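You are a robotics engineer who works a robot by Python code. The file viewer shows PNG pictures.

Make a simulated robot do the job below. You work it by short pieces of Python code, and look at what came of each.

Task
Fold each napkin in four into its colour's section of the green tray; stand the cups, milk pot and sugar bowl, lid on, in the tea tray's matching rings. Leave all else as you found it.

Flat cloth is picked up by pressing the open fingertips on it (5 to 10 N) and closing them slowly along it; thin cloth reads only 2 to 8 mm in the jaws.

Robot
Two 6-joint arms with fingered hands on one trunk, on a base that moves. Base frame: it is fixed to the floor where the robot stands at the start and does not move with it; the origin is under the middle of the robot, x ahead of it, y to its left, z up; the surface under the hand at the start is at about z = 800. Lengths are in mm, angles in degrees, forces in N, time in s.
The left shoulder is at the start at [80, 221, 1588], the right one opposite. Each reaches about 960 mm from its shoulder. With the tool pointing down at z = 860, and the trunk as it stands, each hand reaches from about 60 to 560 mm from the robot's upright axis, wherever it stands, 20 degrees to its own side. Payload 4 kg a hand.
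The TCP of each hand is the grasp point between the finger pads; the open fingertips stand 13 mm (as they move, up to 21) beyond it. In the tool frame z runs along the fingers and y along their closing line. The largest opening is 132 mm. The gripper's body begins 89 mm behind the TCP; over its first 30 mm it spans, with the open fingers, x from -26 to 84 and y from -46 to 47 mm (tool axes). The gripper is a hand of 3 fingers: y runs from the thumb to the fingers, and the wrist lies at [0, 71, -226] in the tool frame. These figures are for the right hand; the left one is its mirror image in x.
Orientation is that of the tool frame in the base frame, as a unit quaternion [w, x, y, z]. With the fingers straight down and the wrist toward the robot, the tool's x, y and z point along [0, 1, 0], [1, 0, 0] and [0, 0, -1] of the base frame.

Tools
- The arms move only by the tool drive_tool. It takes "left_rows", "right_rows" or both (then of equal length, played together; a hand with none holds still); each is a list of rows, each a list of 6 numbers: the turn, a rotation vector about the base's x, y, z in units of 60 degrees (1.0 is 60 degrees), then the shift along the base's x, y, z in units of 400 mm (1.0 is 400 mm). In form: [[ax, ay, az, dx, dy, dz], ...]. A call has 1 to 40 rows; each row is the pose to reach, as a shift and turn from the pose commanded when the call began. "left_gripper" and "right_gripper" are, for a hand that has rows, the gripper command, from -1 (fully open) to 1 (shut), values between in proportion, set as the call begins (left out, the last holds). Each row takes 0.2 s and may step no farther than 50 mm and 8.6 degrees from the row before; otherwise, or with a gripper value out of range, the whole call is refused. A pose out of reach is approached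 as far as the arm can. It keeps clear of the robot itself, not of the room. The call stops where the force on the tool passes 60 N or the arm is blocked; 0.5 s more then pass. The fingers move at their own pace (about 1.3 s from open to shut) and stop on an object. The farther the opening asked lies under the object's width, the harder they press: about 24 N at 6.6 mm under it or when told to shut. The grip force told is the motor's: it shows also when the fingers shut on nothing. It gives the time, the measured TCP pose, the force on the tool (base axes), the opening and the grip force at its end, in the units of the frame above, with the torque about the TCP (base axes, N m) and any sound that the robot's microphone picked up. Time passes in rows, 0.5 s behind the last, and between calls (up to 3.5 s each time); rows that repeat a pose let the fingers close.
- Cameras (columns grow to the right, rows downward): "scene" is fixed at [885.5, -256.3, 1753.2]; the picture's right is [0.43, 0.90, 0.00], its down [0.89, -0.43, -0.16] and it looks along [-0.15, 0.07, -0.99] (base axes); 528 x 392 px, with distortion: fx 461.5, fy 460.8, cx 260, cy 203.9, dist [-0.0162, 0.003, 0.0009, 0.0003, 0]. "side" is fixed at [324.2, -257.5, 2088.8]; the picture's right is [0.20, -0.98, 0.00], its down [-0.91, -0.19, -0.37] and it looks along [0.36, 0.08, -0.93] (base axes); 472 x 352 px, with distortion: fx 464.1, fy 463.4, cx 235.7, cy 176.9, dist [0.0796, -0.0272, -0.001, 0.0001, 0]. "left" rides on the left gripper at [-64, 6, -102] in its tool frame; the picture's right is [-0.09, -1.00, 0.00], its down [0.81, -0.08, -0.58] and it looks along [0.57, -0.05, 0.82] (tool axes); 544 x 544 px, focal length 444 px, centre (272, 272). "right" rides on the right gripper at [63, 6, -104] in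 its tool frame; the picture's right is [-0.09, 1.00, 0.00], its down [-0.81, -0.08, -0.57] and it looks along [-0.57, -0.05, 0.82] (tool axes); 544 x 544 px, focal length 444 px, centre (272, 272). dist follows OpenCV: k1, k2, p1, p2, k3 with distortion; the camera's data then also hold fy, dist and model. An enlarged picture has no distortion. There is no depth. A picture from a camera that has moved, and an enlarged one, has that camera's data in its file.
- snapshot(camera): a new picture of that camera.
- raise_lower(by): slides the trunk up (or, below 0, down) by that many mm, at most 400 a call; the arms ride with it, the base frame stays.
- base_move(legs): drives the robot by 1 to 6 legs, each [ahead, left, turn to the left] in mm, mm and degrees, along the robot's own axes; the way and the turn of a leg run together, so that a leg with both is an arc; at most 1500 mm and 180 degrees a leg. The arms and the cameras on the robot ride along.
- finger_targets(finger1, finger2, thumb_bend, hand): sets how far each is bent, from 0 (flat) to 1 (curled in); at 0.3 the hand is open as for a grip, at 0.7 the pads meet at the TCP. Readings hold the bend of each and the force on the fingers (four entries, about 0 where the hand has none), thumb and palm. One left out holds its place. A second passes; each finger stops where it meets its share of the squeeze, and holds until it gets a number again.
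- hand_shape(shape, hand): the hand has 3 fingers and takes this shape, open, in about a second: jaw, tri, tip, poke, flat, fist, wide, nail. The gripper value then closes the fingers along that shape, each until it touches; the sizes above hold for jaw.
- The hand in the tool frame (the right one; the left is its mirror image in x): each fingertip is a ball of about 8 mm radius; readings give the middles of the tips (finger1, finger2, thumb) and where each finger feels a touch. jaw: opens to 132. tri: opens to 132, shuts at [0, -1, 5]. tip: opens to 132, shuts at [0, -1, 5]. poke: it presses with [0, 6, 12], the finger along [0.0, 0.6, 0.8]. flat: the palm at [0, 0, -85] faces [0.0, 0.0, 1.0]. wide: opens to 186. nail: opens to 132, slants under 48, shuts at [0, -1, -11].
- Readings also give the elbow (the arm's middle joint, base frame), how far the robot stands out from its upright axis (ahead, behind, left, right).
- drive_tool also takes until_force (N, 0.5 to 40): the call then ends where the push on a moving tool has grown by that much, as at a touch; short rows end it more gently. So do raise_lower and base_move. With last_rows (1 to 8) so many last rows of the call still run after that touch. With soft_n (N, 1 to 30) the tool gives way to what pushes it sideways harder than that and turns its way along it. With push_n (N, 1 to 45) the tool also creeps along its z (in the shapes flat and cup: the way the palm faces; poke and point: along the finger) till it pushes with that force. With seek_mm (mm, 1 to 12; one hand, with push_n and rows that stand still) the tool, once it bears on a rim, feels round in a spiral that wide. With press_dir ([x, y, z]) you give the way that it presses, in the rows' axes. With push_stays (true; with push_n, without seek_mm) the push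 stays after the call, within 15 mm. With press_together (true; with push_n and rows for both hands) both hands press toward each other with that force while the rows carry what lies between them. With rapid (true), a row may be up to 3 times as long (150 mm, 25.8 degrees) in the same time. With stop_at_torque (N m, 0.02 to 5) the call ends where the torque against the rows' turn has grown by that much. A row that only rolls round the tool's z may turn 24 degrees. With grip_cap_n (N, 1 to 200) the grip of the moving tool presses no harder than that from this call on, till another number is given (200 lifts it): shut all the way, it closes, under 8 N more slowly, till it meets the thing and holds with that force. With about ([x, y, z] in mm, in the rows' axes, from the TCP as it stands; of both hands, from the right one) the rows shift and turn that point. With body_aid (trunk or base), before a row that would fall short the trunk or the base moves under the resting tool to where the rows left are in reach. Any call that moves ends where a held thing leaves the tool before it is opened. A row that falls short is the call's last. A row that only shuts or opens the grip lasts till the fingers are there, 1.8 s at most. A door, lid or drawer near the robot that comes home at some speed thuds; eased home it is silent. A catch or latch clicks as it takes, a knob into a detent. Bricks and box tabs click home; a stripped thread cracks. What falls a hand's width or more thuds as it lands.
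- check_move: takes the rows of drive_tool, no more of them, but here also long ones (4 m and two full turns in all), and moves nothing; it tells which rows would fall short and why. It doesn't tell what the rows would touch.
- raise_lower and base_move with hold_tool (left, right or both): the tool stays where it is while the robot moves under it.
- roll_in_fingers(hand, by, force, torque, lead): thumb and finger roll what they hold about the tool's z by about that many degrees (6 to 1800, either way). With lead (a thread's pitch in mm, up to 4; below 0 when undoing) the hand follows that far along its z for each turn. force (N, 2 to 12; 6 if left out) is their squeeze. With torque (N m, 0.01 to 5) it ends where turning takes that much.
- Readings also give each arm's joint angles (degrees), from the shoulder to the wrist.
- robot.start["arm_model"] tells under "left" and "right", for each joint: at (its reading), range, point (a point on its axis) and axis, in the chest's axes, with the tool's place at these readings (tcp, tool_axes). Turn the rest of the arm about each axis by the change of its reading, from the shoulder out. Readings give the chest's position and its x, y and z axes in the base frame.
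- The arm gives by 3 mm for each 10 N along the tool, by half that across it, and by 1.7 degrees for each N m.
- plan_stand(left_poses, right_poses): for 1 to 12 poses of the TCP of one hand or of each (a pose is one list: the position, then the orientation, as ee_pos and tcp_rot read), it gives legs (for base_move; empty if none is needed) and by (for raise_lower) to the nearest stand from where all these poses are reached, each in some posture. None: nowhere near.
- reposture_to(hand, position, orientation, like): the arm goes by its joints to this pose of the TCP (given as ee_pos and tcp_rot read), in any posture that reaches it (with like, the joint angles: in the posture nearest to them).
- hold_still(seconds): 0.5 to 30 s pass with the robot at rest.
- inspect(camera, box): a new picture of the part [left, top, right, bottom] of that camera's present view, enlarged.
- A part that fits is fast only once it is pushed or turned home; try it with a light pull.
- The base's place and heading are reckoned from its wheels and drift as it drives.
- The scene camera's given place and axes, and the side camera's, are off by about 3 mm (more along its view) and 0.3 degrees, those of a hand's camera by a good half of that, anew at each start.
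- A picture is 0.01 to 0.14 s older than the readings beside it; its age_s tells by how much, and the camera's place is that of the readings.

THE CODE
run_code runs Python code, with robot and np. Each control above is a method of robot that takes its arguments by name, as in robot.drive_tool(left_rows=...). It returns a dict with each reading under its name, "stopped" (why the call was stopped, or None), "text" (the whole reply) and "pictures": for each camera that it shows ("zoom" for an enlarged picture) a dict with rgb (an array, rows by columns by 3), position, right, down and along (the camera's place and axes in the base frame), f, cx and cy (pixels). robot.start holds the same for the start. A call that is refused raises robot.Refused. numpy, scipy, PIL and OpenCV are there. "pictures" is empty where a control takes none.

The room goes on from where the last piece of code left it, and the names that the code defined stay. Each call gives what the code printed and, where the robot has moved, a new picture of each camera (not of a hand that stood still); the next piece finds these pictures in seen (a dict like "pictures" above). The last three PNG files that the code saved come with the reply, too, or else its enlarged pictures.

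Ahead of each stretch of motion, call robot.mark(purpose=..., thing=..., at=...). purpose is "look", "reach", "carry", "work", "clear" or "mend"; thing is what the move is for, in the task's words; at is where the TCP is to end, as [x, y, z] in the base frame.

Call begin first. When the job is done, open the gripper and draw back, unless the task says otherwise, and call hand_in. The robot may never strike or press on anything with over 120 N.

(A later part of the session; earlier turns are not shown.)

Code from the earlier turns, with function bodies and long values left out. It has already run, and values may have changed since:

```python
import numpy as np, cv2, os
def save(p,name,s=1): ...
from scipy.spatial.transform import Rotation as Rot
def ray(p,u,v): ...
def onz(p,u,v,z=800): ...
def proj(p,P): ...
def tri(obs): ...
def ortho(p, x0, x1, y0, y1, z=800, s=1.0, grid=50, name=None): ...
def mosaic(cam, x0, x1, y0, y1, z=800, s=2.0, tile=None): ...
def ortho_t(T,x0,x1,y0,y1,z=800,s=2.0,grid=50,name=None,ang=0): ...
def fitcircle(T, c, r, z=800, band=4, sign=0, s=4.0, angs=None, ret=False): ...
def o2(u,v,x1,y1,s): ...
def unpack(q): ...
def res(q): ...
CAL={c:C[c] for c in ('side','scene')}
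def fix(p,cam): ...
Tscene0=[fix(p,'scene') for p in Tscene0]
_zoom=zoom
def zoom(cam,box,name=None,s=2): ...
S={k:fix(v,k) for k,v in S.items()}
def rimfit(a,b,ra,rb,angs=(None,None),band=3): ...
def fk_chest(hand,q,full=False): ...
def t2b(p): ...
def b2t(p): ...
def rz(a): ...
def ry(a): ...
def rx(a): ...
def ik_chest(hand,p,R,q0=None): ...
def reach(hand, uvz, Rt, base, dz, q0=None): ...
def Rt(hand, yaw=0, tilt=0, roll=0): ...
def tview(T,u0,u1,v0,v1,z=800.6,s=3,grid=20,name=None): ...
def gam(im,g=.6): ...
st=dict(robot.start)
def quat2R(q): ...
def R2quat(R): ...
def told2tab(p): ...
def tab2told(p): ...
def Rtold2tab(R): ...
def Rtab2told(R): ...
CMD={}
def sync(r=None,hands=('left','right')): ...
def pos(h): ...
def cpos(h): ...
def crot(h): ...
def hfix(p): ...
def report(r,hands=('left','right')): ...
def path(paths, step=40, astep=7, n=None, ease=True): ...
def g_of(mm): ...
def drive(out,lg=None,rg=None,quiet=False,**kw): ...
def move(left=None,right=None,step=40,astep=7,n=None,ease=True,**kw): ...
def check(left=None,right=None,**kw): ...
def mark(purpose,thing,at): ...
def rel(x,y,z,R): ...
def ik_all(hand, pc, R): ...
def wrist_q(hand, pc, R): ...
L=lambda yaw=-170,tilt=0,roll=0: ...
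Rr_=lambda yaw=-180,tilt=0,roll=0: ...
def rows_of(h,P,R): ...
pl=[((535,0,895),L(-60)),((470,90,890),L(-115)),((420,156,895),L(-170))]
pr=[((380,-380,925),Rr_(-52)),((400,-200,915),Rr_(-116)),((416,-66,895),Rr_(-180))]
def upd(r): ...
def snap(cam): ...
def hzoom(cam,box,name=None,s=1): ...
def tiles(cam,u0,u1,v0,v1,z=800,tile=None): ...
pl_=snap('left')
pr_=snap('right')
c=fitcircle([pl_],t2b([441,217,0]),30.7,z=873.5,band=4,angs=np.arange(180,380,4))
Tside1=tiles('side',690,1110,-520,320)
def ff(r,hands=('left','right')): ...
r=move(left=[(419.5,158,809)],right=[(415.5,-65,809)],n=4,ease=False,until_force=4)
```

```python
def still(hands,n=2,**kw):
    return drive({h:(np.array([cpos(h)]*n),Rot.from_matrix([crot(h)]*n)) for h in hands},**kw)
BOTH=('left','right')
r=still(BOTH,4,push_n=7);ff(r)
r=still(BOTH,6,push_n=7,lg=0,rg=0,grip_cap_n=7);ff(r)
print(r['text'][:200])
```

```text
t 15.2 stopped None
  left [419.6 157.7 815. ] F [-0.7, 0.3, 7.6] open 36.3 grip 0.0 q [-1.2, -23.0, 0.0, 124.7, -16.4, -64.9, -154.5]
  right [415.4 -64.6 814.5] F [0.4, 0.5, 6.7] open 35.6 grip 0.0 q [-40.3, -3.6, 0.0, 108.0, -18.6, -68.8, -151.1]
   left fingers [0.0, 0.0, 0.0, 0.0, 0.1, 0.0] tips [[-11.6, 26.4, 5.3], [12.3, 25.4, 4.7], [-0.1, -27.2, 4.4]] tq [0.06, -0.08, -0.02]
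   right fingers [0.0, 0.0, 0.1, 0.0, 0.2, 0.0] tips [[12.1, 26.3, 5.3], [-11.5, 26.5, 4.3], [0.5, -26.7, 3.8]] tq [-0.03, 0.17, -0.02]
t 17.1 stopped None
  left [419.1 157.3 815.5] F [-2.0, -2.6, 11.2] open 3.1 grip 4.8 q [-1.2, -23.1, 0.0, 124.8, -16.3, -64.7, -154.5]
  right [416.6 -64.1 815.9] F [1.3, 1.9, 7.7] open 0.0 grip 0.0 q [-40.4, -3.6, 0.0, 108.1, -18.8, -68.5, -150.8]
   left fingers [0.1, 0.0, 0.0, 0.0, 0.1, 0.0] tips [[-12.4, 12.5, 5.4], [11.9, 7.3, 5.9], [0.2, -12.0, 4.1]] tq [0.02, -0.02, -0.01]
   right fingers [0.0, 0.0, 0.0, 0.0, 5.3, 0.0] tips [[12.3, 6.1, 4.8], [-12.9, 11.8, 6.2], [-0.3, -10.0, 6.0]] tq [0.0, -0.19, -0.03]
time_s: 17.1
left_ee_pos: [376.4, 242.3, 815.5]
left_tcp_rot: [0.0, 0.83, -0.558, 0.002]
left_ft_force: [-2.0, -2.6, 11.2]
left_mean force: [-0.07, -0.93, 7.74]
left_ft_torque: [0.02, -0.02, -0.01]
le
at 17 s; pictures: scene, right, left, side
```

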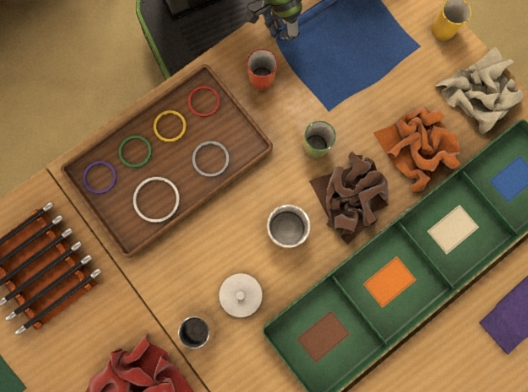

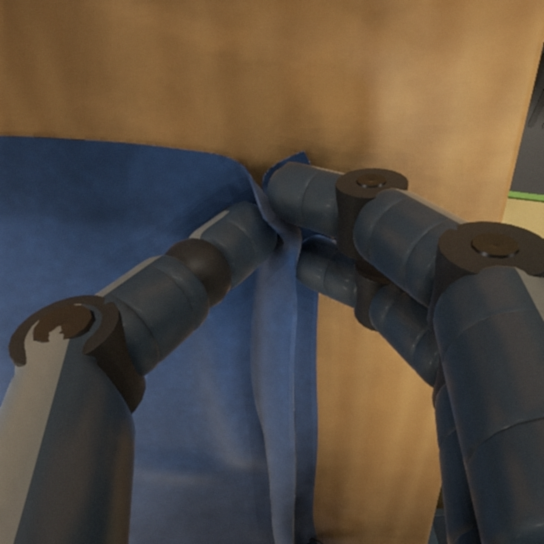

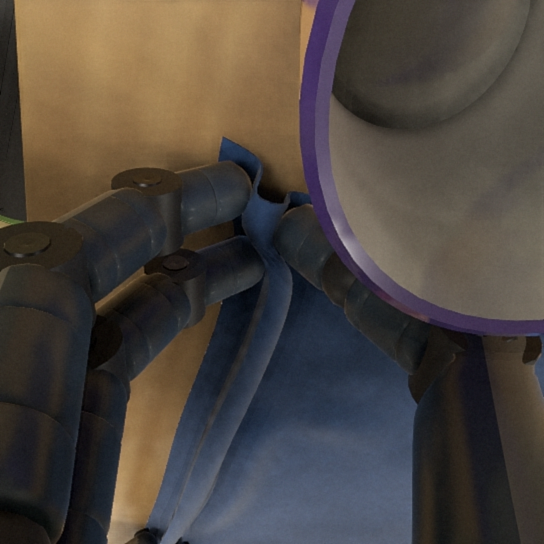

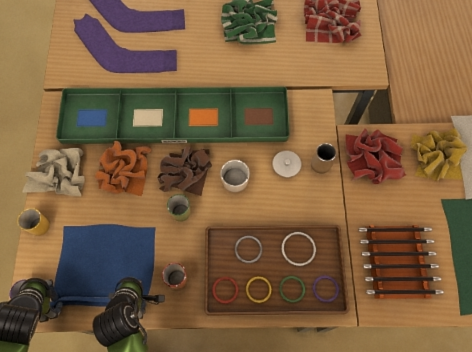

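```python
T=tiles('side',350,700,-130,230);tview(T,350,700,-130,230,801.5,2.5,20,'a.png')
mark('work','blue napkin',(440,157,870))
r=move(left=[(421,157.5,835),(440,157.5,872)],right=[(418,-64.5,835),(437,-64.5,872)],step=15,lg=0,rg=0,grip_cap_n=20);ff(r)
```

```text
t 22.5 stopped None
  left [440.5 157.6 867.8] F [0.6, -3.2, -1.5] open 2.5 grip 19.7 q [-0.1, -18.2, 0.0, 130.3, -14.6, -74.6, -158.6]
  right [435.9 -64.8 867.6] F [-1.3, 2.6, -0.4] open 0.0 grip 19.6 q [-38.9, 0.7, 0.0, 112.5, -17.0, -76.8, -155.2]
   left fingers [0.0, 0.2, 0.1, 0.1, 0.0, 0.0] tips [[-12.3, 3.7, 1.3], [12.0, 5.4, 4.4], [0.0, -5.8, 2.2]] tq [0.07, -0.03, 0.0]
   right fingers [0.0, 0.0, 0.1, 0.0, 0.0, 0.1] tips [[12.4, 5.0, 5.3], [-12.1, 6.3, 3.9], [0.2, -6.3, 3.8]] tq [0.02, -0.13, -0.02]
at 22 s; pictures: scene, right, left, side, a.png
```

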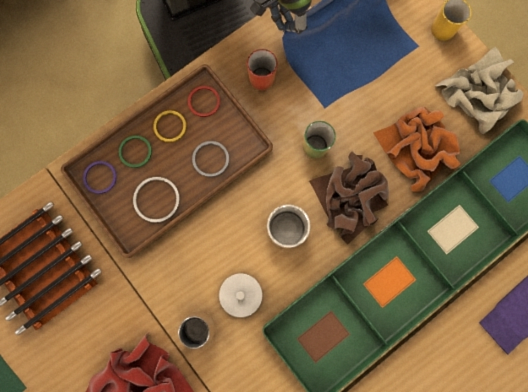

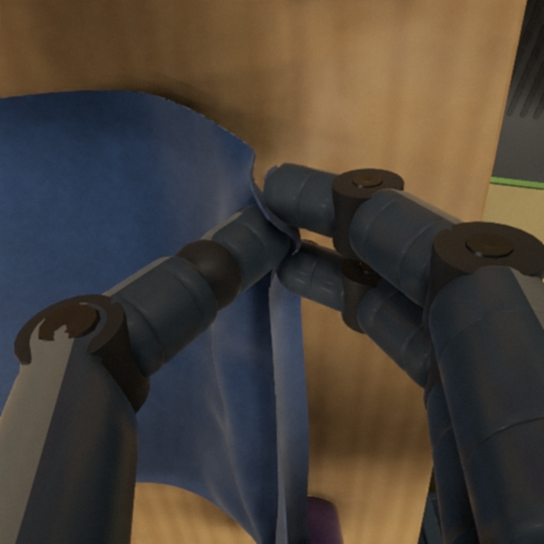

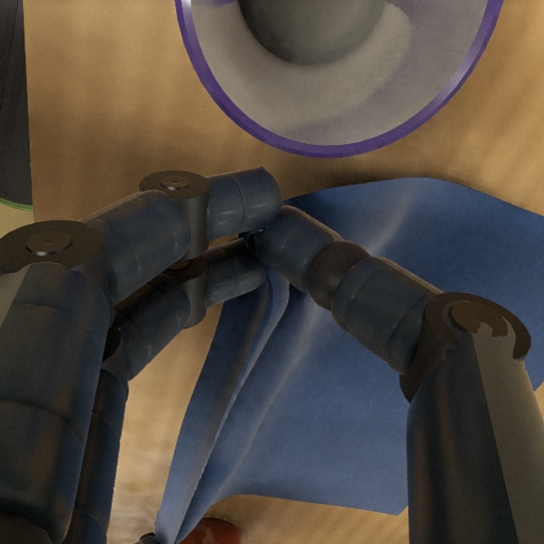

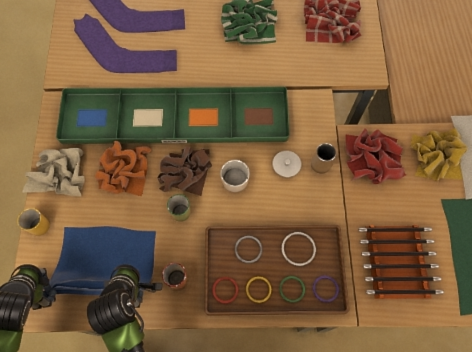

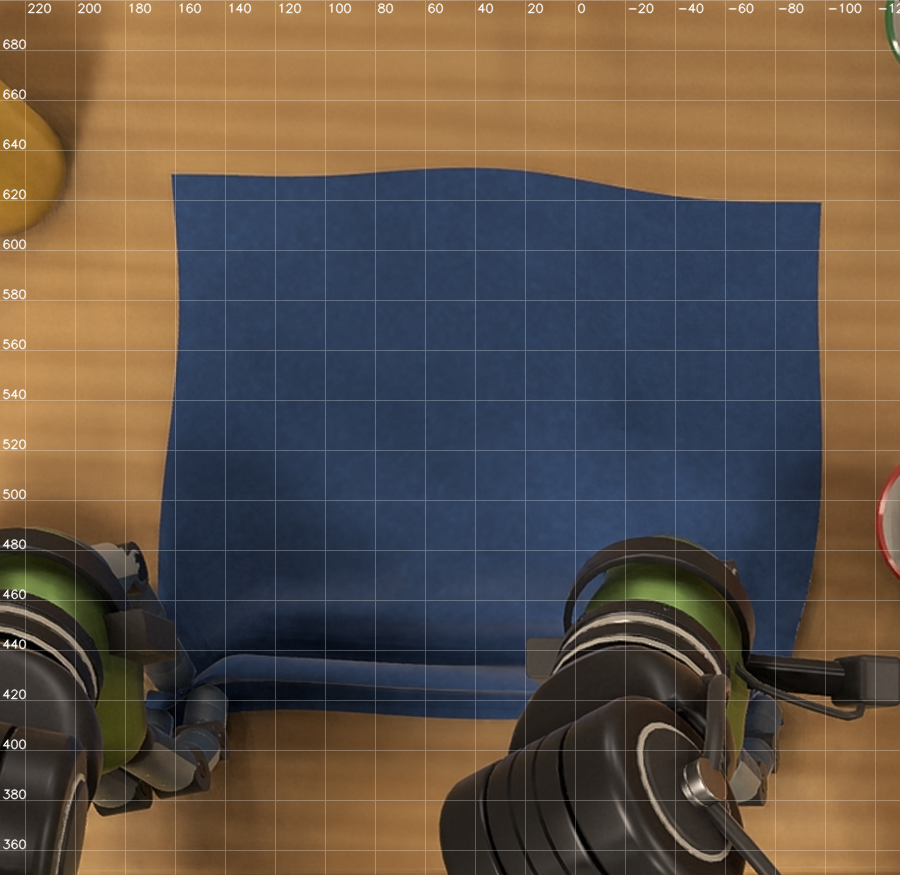

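```python
sync()
a=hzoom('left',[170,110,370,310]);b=hzoom('right',[170,110,370,310])
save(np.hstack([a['rgb'],b['rgb']]),'b.png')
T=tiles('side',350,700,-130,230);T2=tiles('scene',350,700,-130,230)
save(np.hstack([tview(t,350,700,-130,230,801.5,2,20) for t in (T,T2)]),'a.png')
```

```text
at 27 s; pictures: b.png, a.png
```

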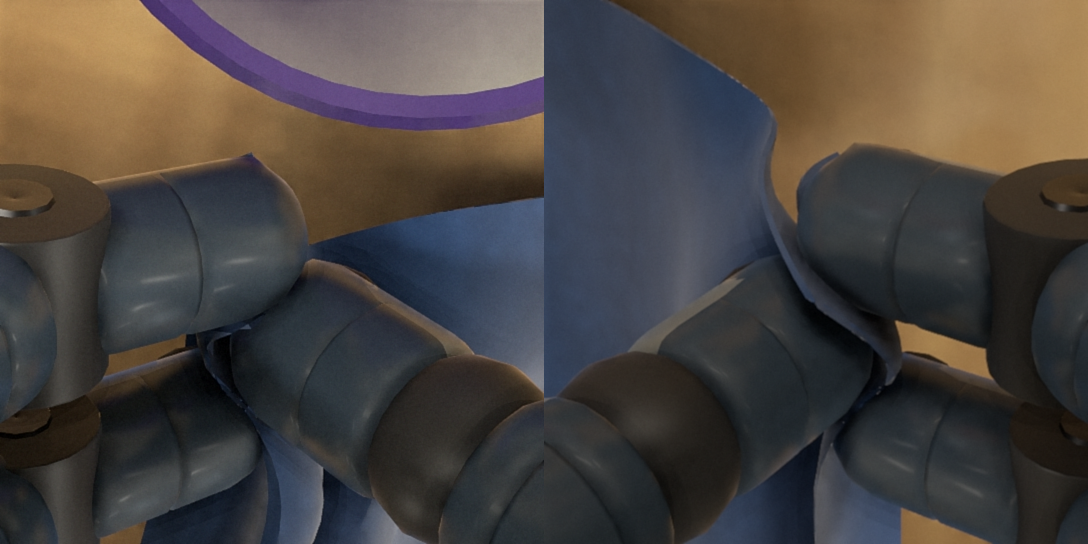

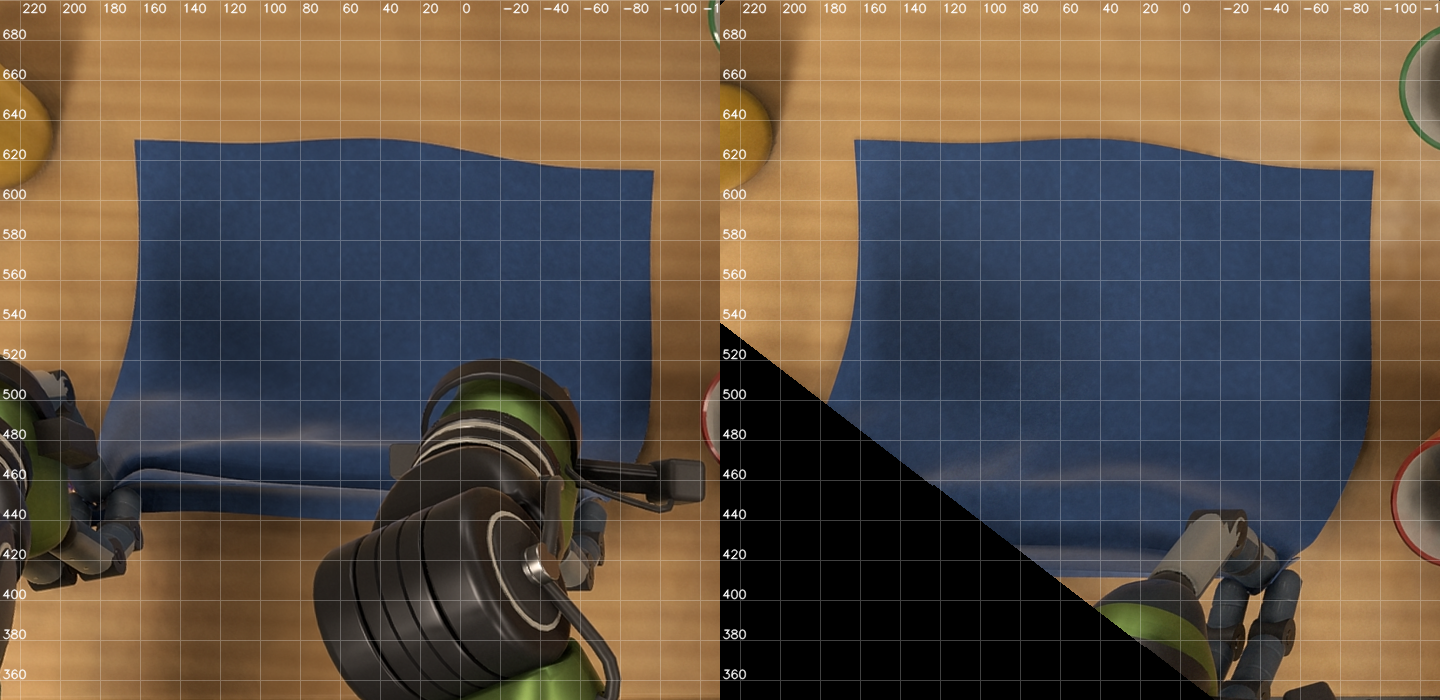

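```python
_drive=drive
def drive(out,lg=None,rg=None,quiet=False,**kw):
    r=_drive(out,lg,rg,quiet,**kw)
    for h in out:
        if np.linalg.norm(CMD[h][0]-np.array(r[h+'_ee_pos']))>2.5: sync(r,[h])
    return r
mark('work','blue napkin',(578,145,831))
pl=[((490,151,886),L(-170,-10)),((542,147,862),L(-171,-22)),((578,145,831),L(-172,-30))]
pr=[((480,-68,886),Rr_(-179,-10)),((529,-72,862),Rr_(-178,-22)),((563,-74,831),Rr_(-177,-30))]
r=check(left=pl,right=pr,step=18)
if 'every row' in r['text']:
    r=move(left=pl,right=pr,step=18);ff(r)
def both_views(u0,u1,v0,v1,z=802,s=2,name='a.png',g=1):
    T=tiles('side',u0,u1,v0,v1);T2=tiles('scene',u0,u1,v0,v1)
    save(gam(np.hstack([tview(t,u0,u1,v0,v1,z,s,20) for t in (T,T2)]),g),name); return T,T2
_=both_views(420,700,-130,230)
```

```text
12 rows: every row is in reach
left fingertips at the last pose, as now bent (base frame): [[526.0, 274.0, 832.0], [532.0, 251.0, 829.0], [538.0, 266.0, 826.0]]
right fingertips at the last pose, as now bent (base frame): [[562.0, 33.0, 829.0], [557.0, 57.0, 830.0], [569.0, 47.0, 825.0]]
t 29.8 stopped None
  left [578.  145.8 830.1] F [0.3, 0.0, -2.4] open 2.2 grip 19.9 q [5.0, 19.8, 0.0, 82.2, -6.4, -92.7, -167.0]
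  right [562.9 -73.8 830.8] F [0.4, -1.2, 0.8] open 0.0 grip 19.9 q [-27.8, 37.8, 0.0, 53.2, -4.5, -81.8, -161.7]
   left fingers [0.1, 0.0, 0.0, 0.1, 0.0, 0.0] tips [[-12.3, 3.7, 1.3], [12.0, 5.4, 4.4], [0.0, -5.8, 2.2]] tq [-0.16, 0.17, 0.05]
   right fingers [0.0, 0.1, 0.0, 0.1, 0.0, 0.0] tips [[12.4, 5.0, 5.3], [-12.1, 6.3, 3.9], [-0.1, -5.3, 3.8]] tq [0.24, 0.05, -0.17]
at 30 s; pictures: scene, right, left, side, a.png
```

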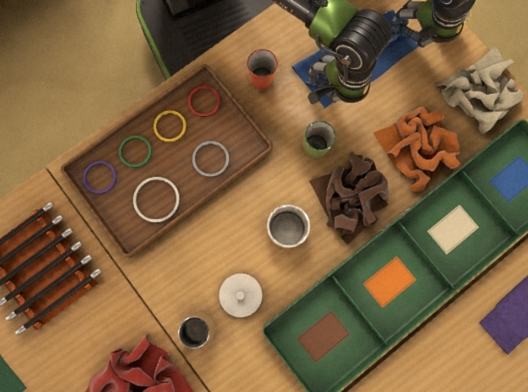

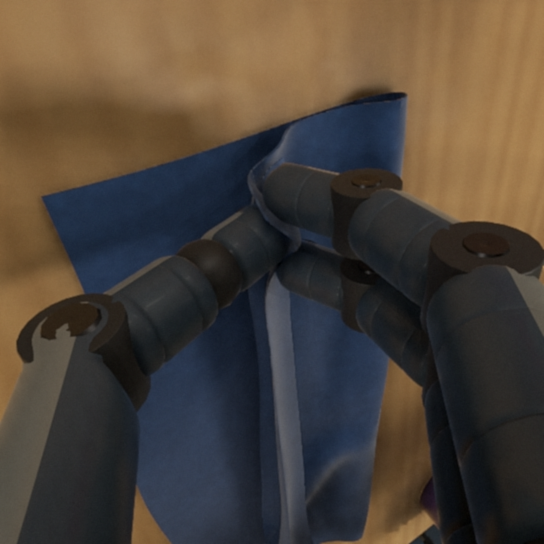

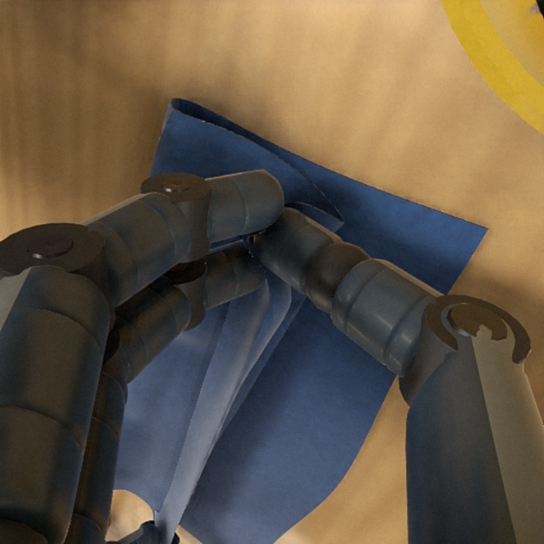

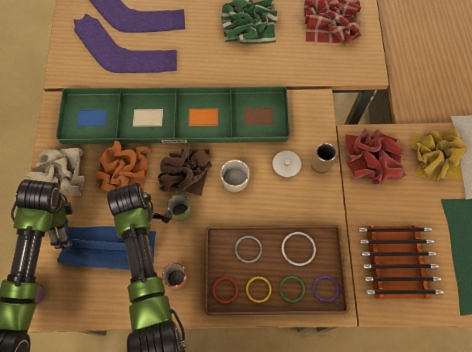

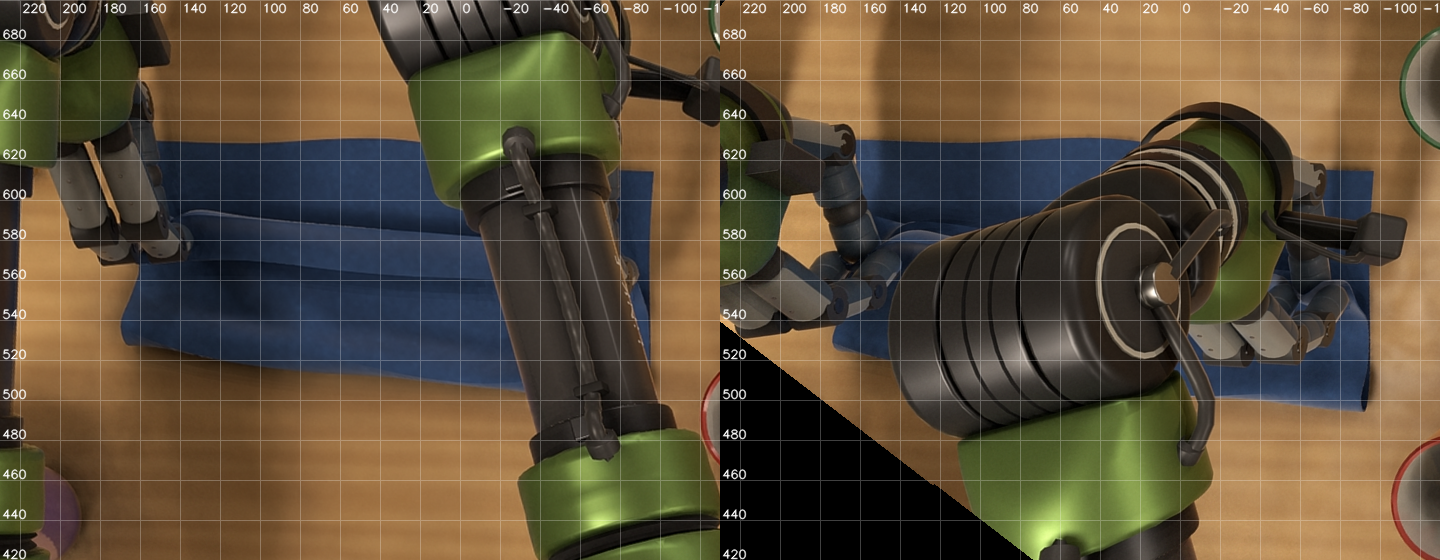

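```python
a=hzoom('left',[130,60,430,360]);b=hzoom('right',[150,60,450,360])
save(np.hstack([a['rgb'],b['rgb']]),'b.png',1.3)
pl_=snap('left');pr_=snap('right')
p1=zoom('side',[50,215,130,275],'a.png')
T,T2=tiles('side',420,700,-130,230),tiles('scene',420,700,-130,230)
def otri(items):
    # items: (tiles or picture, u, v, z of the ortho) -> 3D point in table frame
    ob=[]
    for T_,u,v,z in items:
        p=T_[0] if isinstance(T_,list) else T_
        uv=proj(p,t2b([u,v,z]))[0]; ob.append((p,*uv))
    X,e=tri(ob); return b2t(X).round(1),e
X,e=tri([(pl_,174,99),(T[0],*proj(T[0],t2b([529,169,802]))[0])]);print('fold end L',b2t(X),e)
X,e=tri([(pr_,405,94),(T2[0],*proj(T2[0],t2b([495,-93,802]))[0])]);print('fold end R',b2t(X),e)
for z in (805,815,825): print(z,b2t(onz(pl_,343,222,z)),b2t(onz(pr_,283,130,z)))
```

```text
fold end L [526.33 165.61 812.82] [0.9, 0.9]
fold end R [497.84 -94.74 810.92] [1.4, 1.4]
805 [588.35 148.94 805.  ] [541.15 -92.51 805.  ]
815 [590.65 153.77 815.  ] [546.68 -96.08 815.  ]
825 [592.95 158.59 825.  ] [552.21 -99.66 825.  ]
at 30 s; pictures: b.png, a.png
```

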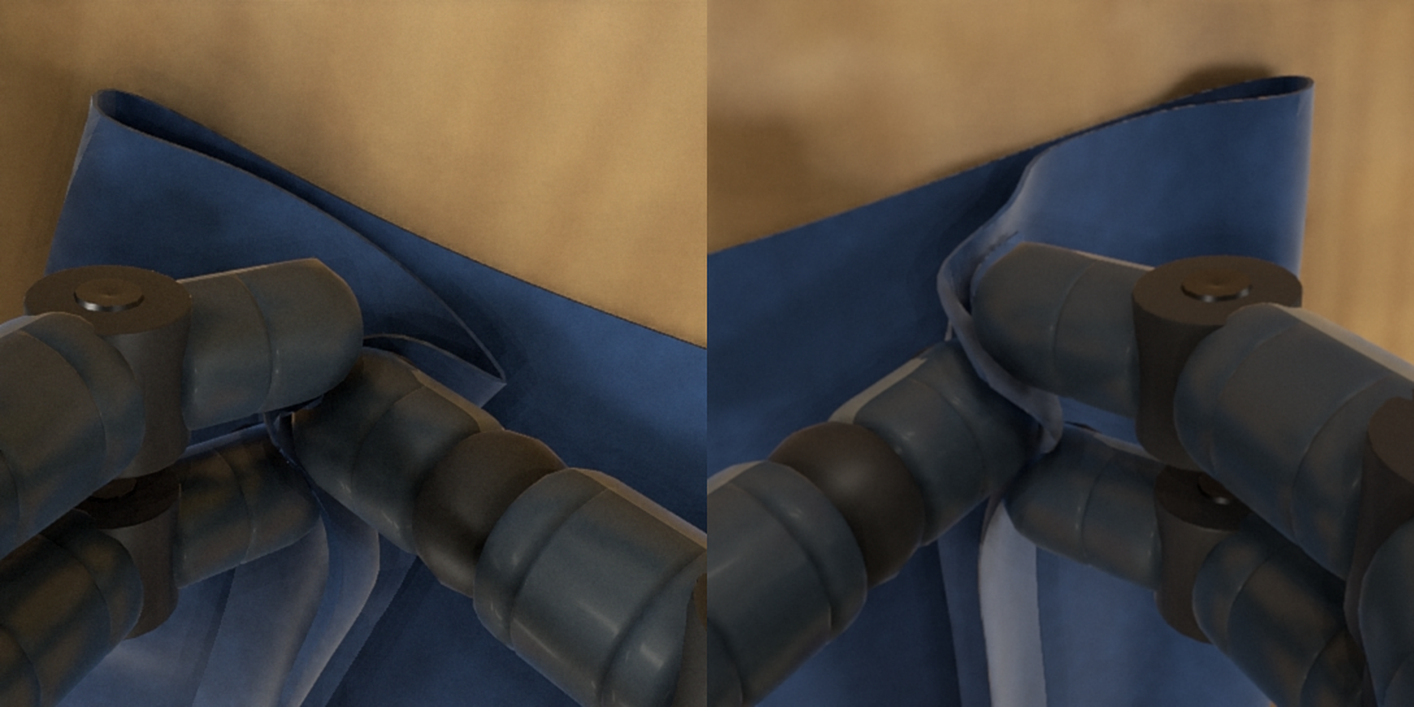

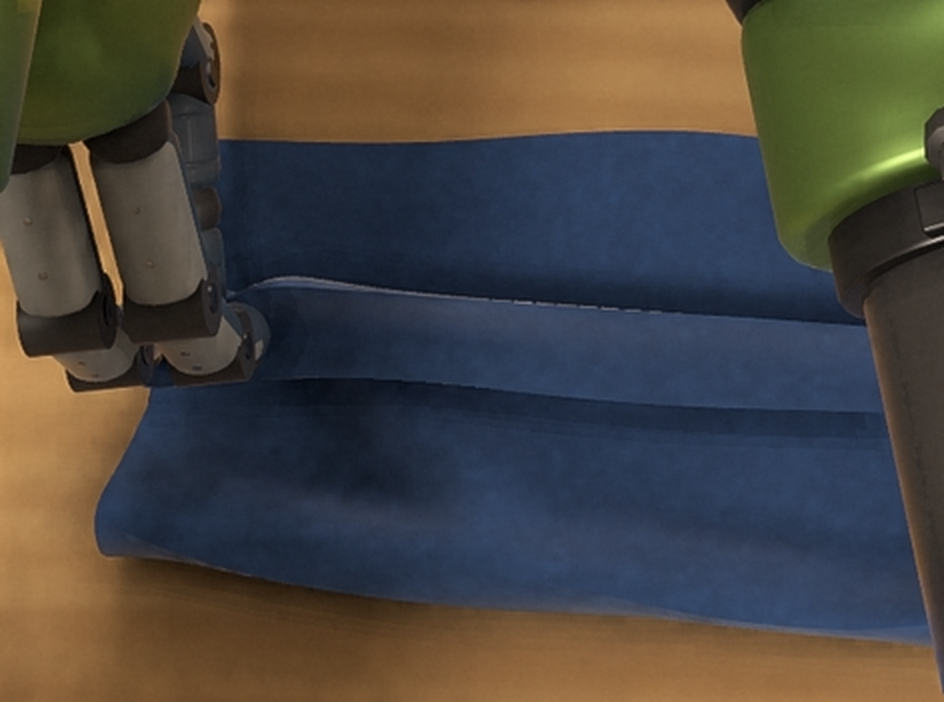

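```python
mark('work','blue napkin',(546,146,830))
r=move(left=[(546,146,830)],right=[(547,-74,830)],step=12)
_=both_views(420,700,-130,230)
```

```text
t 31.4 stopped None
  left [546.2 146.6 829.2] F [0.2, -0.4, -1.9] open 2.2 grip 19.8 q [4.6, 14.8, 0.0, 89.2, -6.5, -94.6, -166.8]
  right [547.6 -74.1 829.7] F [0.9, -0.4, -0.1] open 0.0 grip 20.2 q [-28.2, 34.5, 0.0, 58.6, -4.6, -84.0, -161.5]
at 32 s; pictures: scene, right, left, side, a.png
```

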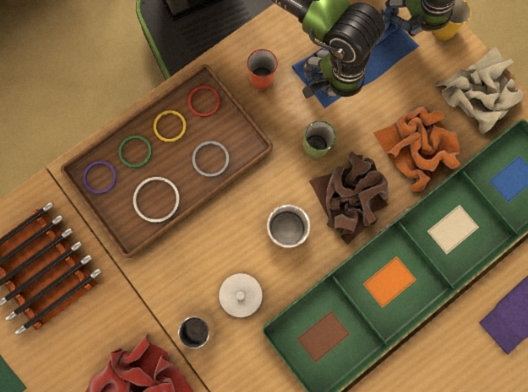

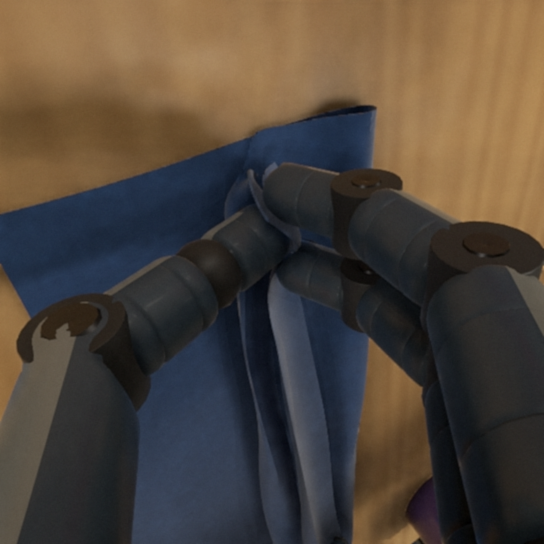

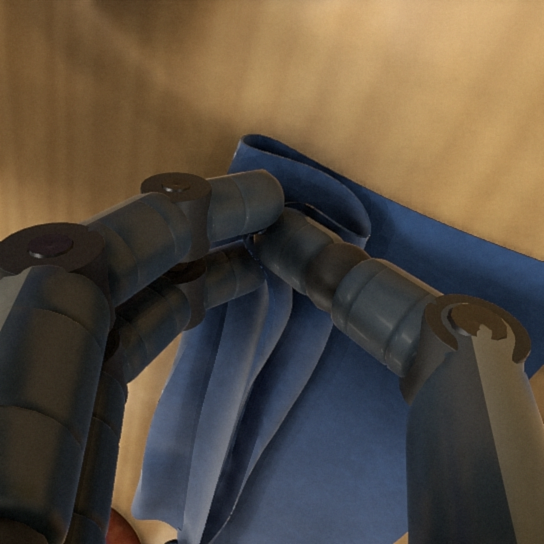

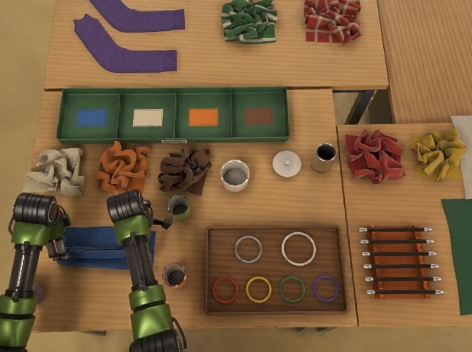

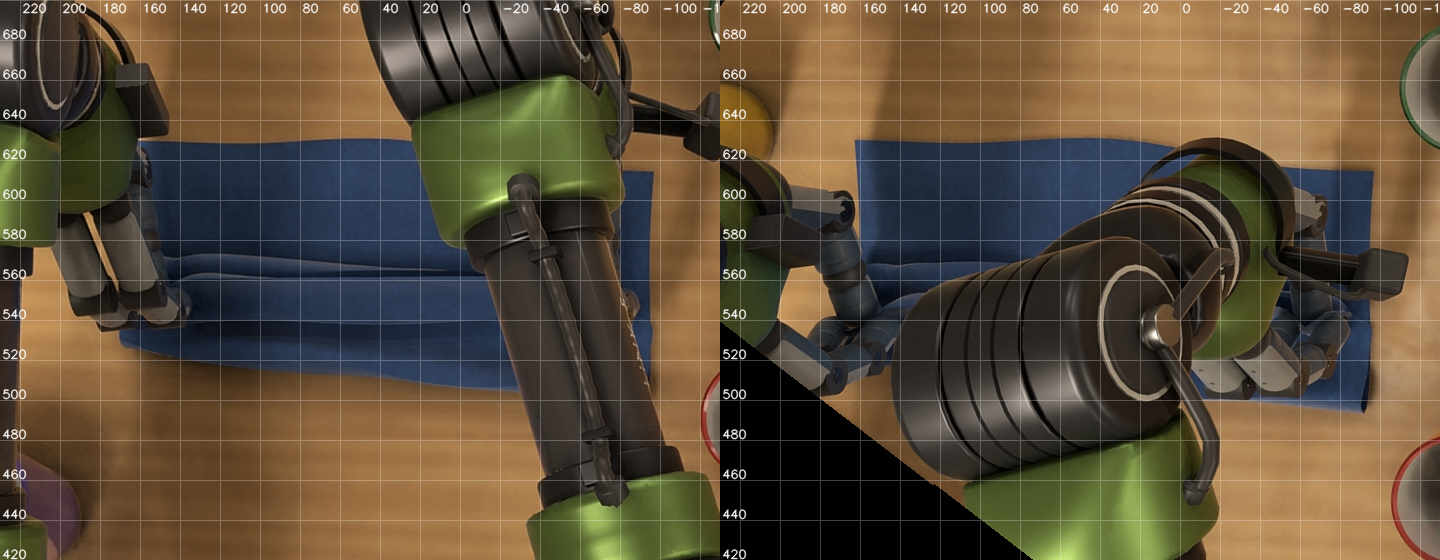

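```python
pl=[((530,147,880),L(-171,-15)),((490,149,975),L(-168,8)),((462,150,1045),L(-166,22))]
pr=[((530,-73,880),Rr_(-178,-15)),((490,-71,975),Rr_(-180,8)),((462,-70,1045),Rr_(-180,22))]
r=check(left=pl,right=pr,step=25)
if 'every row' in r['text']:
    mark('work','blue napkin',(462,150,1045))
    r=move(left=pl,right=pr,step=25);ff(r)
    _=zoom('scene',[230,0,450,160],'a.png')
```

```text
12 rows: left hand would fall short: row 10, 11, 12 (row 10: joint 3 at its end (1 is at the shoulder); short by 10.0 mm and 2.0 degrees; the last pose is in reach with the trunk moved by 100.0 mm; with body_aid the robot looks for a place from which the rows are in reach)
left fingertips at the last pose, as now bent (base frame): [[412.0, 254.0, 1040.0], [423.0, 232.0, 1040.0], [426.0, 248.0, 1045.0]]
right fingertips at the last pose, as now bent (base frame): [[467.0, 17.0, 1038.0], [460.0, 40.0, 1039.0], [473.0, 30.0, 1043.0]]
at 35 s; pictures: scene, side
```

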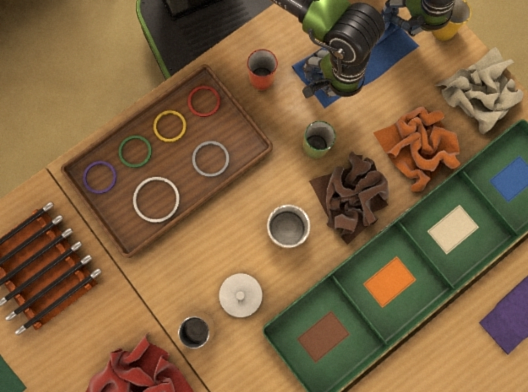

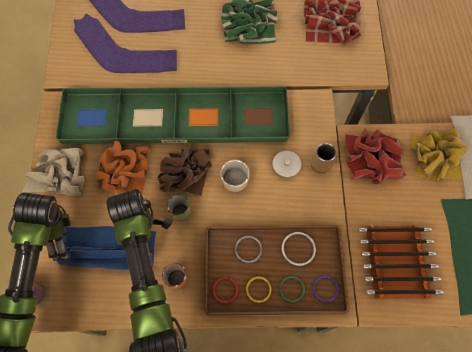

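```python
pl=[((535,147,880),L(-171,-15)),((510,149,975),L(-168,5)),((490,150,1045),L(-166,17))]
pr=[((535,-73,880),Rr_(-178,-15)),((510,-71,975),Rr_(-180,5)),((490,-70,1045),Rr_(-180,17))]
r=check(left=pl,right=pr,step=25)
if 'every row' in r['text']:
    mark('work','blue napkin',(490,150,1045))
    r=move(left=pl,right=pr,step=25);ff(r)
    _=zoom('scene',[230,0,450,160],'a.png')
```

```text
12 rows: left hand would fall short: row 12 (row 12: joint 3 at its end (1 is at the shoulder); short by 6.0 mm and 1.0 degrees; the last pose is in reach with the trunk moved by 50.0 mm; with body_aid the robot looks for a place from which the rows are in reach)
left fingertips at the last pose, as now bent (base frame): [[439.0, 260.0, 1041.0], [450.0, 238.0, 1040.0], [453.0, 253.0, 1044.0]]
right fingertips at the last pose, as now bent (base frame): [[493.0, 22.0, 1038.0], [487.0, 46.0, 1039.0], [500.0, 36.0, 1042.0]]
at 39 s; pictures: scene, side
```

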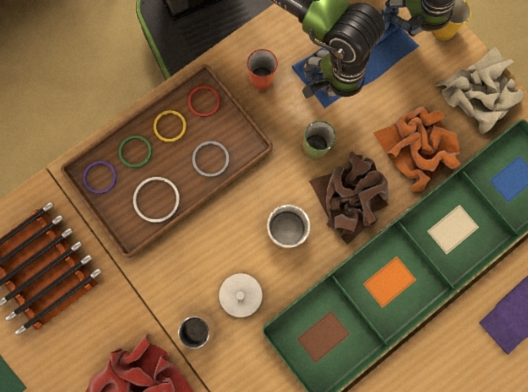

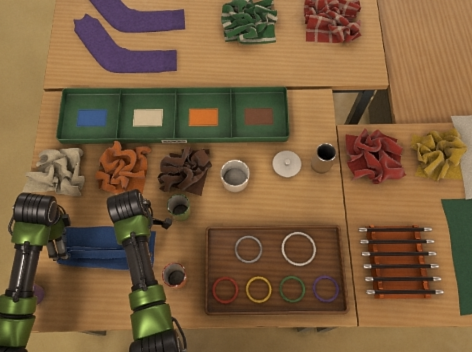

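```python
def go(purpose,thing,left=None,right=None,step=40,astep=7,n=None,ease=True,**kw):
    paths={h:p for h,p in(('left',left),('right',right)) if p is not None}
    out=path(paths,step,astep,n,ease)
    c=robot.check_move(**{h+'_rows':rows_of(h,*out[h]) for h in out})
    if 'every row' not in c['text']: raise RuntimeError(c['text'])
    mark(purpose,thing,list(out.values())[0][0][-1])
    return drive(out,**kw)
pl=[((538,147,880),L(-171,-15)),((520,149,975),L(-168,5)),((510,150,1045),L(-166,16))]
pr=[((538,-73,880),Rr_(-178,-15)),((520,-71,975),Rr_(-180,5)),((510,-70,1045),Rr_(-180,16))]
r=go('work','blue napkin',pl,pr,step=25);ff(r)
_=zoom('scene',[230,0,450,160],'a.png')
```

```text
t 45.6 stopped None
  left [ 510.3  150.4 1044.3] F [0.9, -1.3, -1.1] open 2.2 grip 19.9 q [-2.3, -1.4, 0.0, 144.6, -20.8, -90.3, -160.6]
  right [ 510.3  -70.  1044.6] F [-0.7, 2.2, -1.1] open 0.0 grip 20.0 q [-37.3, 13.9, 0.0, 124.3, -20.7, -85.4, -163.4]
   left fingers [0.1, 0.0, 0.0, 0.1, 0.0, 0.0] tips [[-12.0, 3.6, 1.9], [12.0, 5.4, 4.4], [0.0, -5.8, 2.2]] tq [0.06, 0.03, -0.01]
   right fingers [0.0, 0.0, 0.0, 0.0, 0.1, 0.0] tips [[12.4, 5.0, 5.3], [-12.1, 6.3, 3.9], [0.2, -4.9, 3.0]] tq [-0.09, -0.13, -0.05]
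at 46 s; pictures: scene, right, left, side, a.png
```

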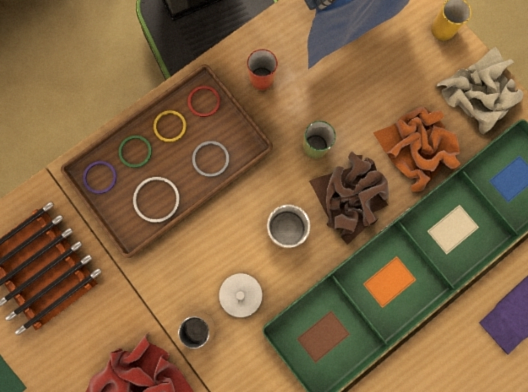

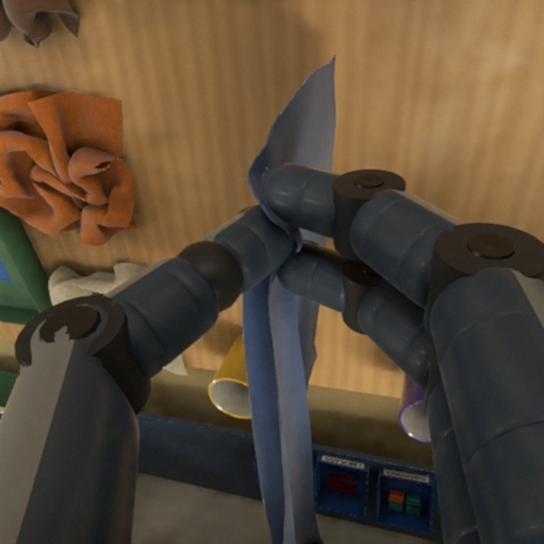

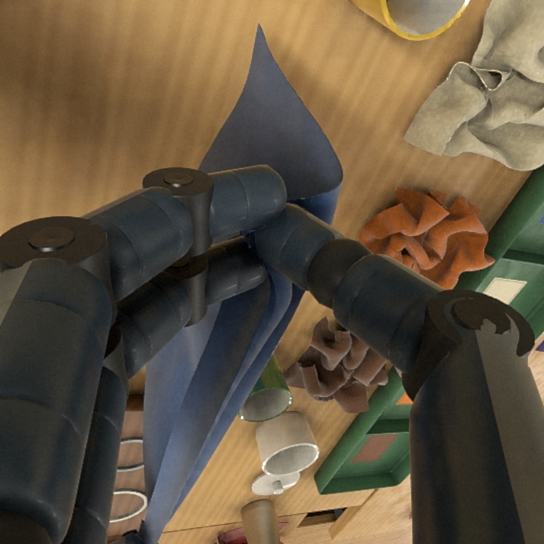

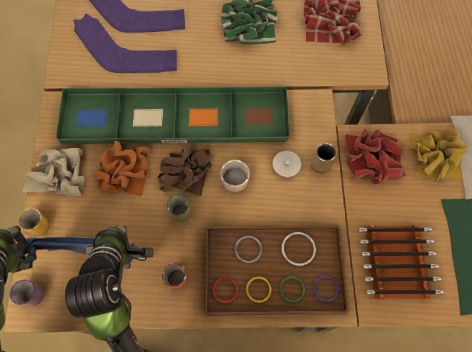

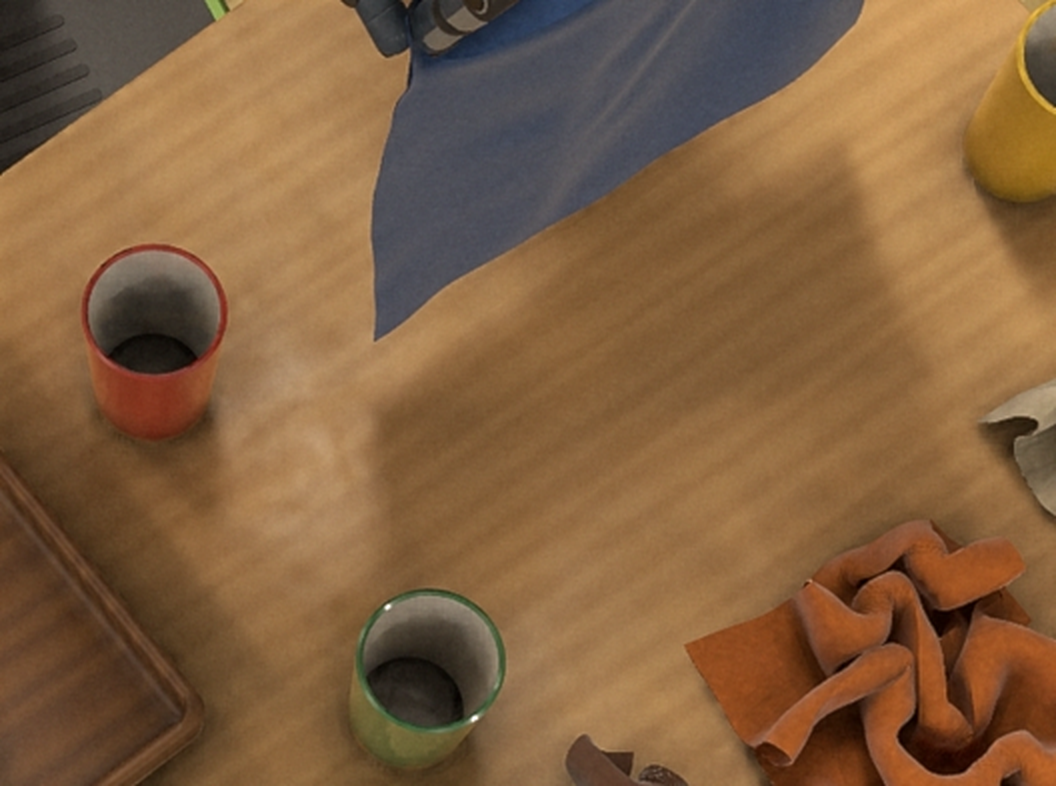

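```python
ps=zoom('scene',[230,0,450,160]);pl_=snap('left');pr_=snap('right')
X,e=tri([(pr_,335.5,56),(ps,375/2,341/2)]);print('BR',b2t(X),e)
for z in (810,820,830,840): print(z,b2t(onz(pl_,259,23,z)), b2t(onz(ps,600/2,197/2,z)))
keep1=dict(l=hzoom('left',[340,0,544,280]),r=hzoom('right',[0,70,200,270]),l2=hzoom('left',[270,300,420,430]))
save(np.hstack([keep1['l']['rgb'],keep1['r']['rgb'],gam(keep1['l2']['rgb'])]),'a.png')
p2=zoom('side',[10,200,170,300],'b.png')
```

```text
BR [529.23 -76.3  823.84] [0.2, 0.2]
810 [558.22 174.18 810.  ] [533.36  55.34 810.  ]
820 [555.29 175.26 820.  ] [536.34  50.11 820.  ]
830 [552.36 176.33 830.  ] [539.31  44.88 830.  ]
840 [549.42 177.41 840.  ] [542.29  39.65 840.  ]
at 50 s; pictures: a.png, b.png
```

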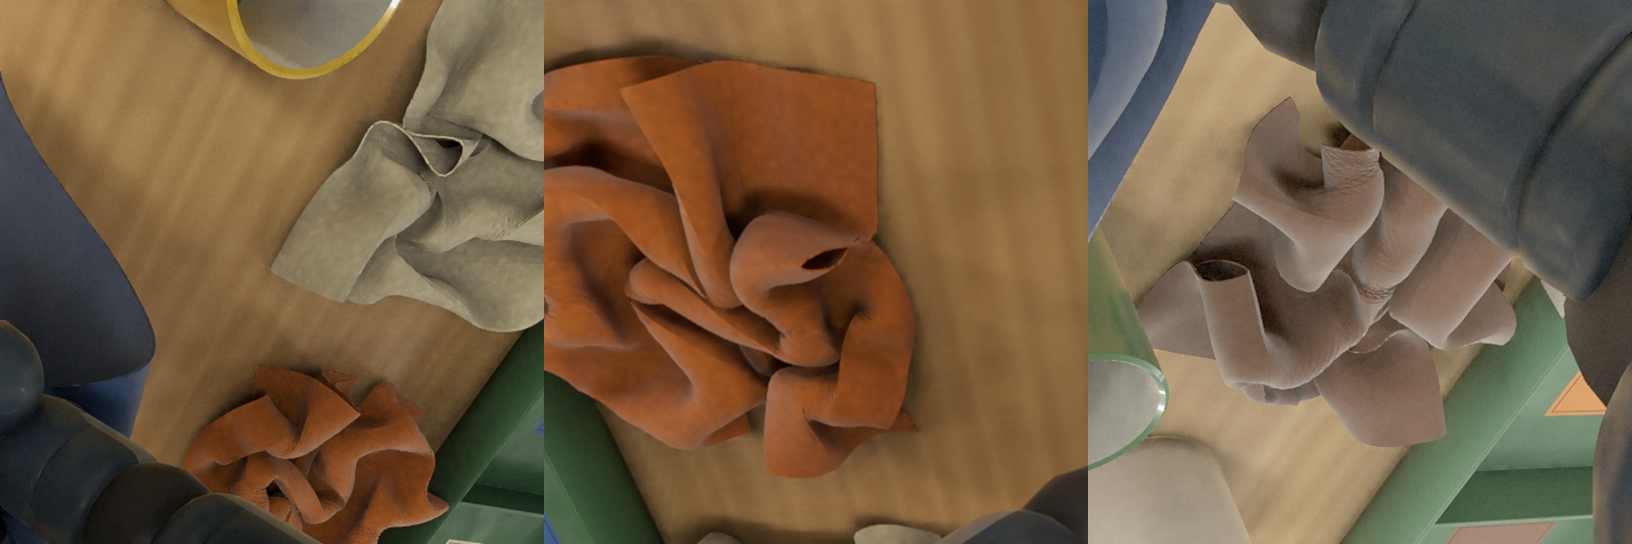

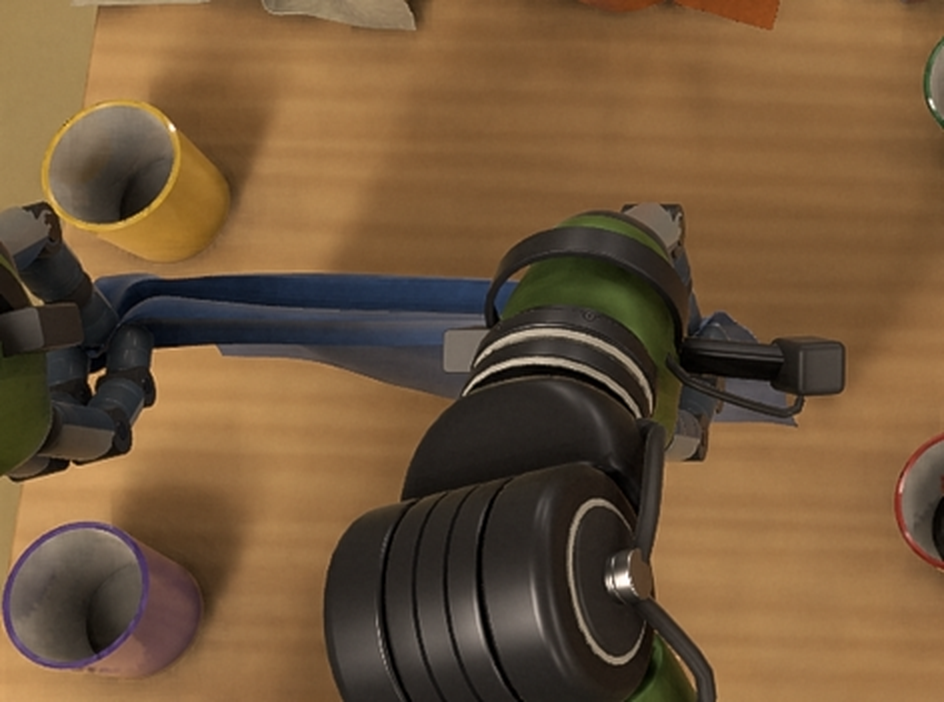

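```python
W=[(532,1022,14),(585,988,12),(640,945,10),(700,885,8)]
r=go('work','blue napkin',[((u,150,z),L(-168,t)) for u,z,t in W],[((u,-70,z),Rr_(-180,t)) for u,z,t in W],step=22)
_=both_views(480,760,-130,230)
```

```text
t 56.9 stopped None
  left [700.5 150.7 884.5] F [0.4, -1.1, -0.7] open 2.2 grip 20.0 q [4.4, 16.3, 0.0, 93.6, -15.1, -64.1, -158.8]
  right [700.3 -69.7 884.5] F [-0.7, 1.2, -0.5] open 0.0 grip 19.8 q [-28.3, 34.5, 0.0, 65.1, -14.9, -53.6, -160.0]
at 57 s; pictures: scene, right, left, side, a.png
```

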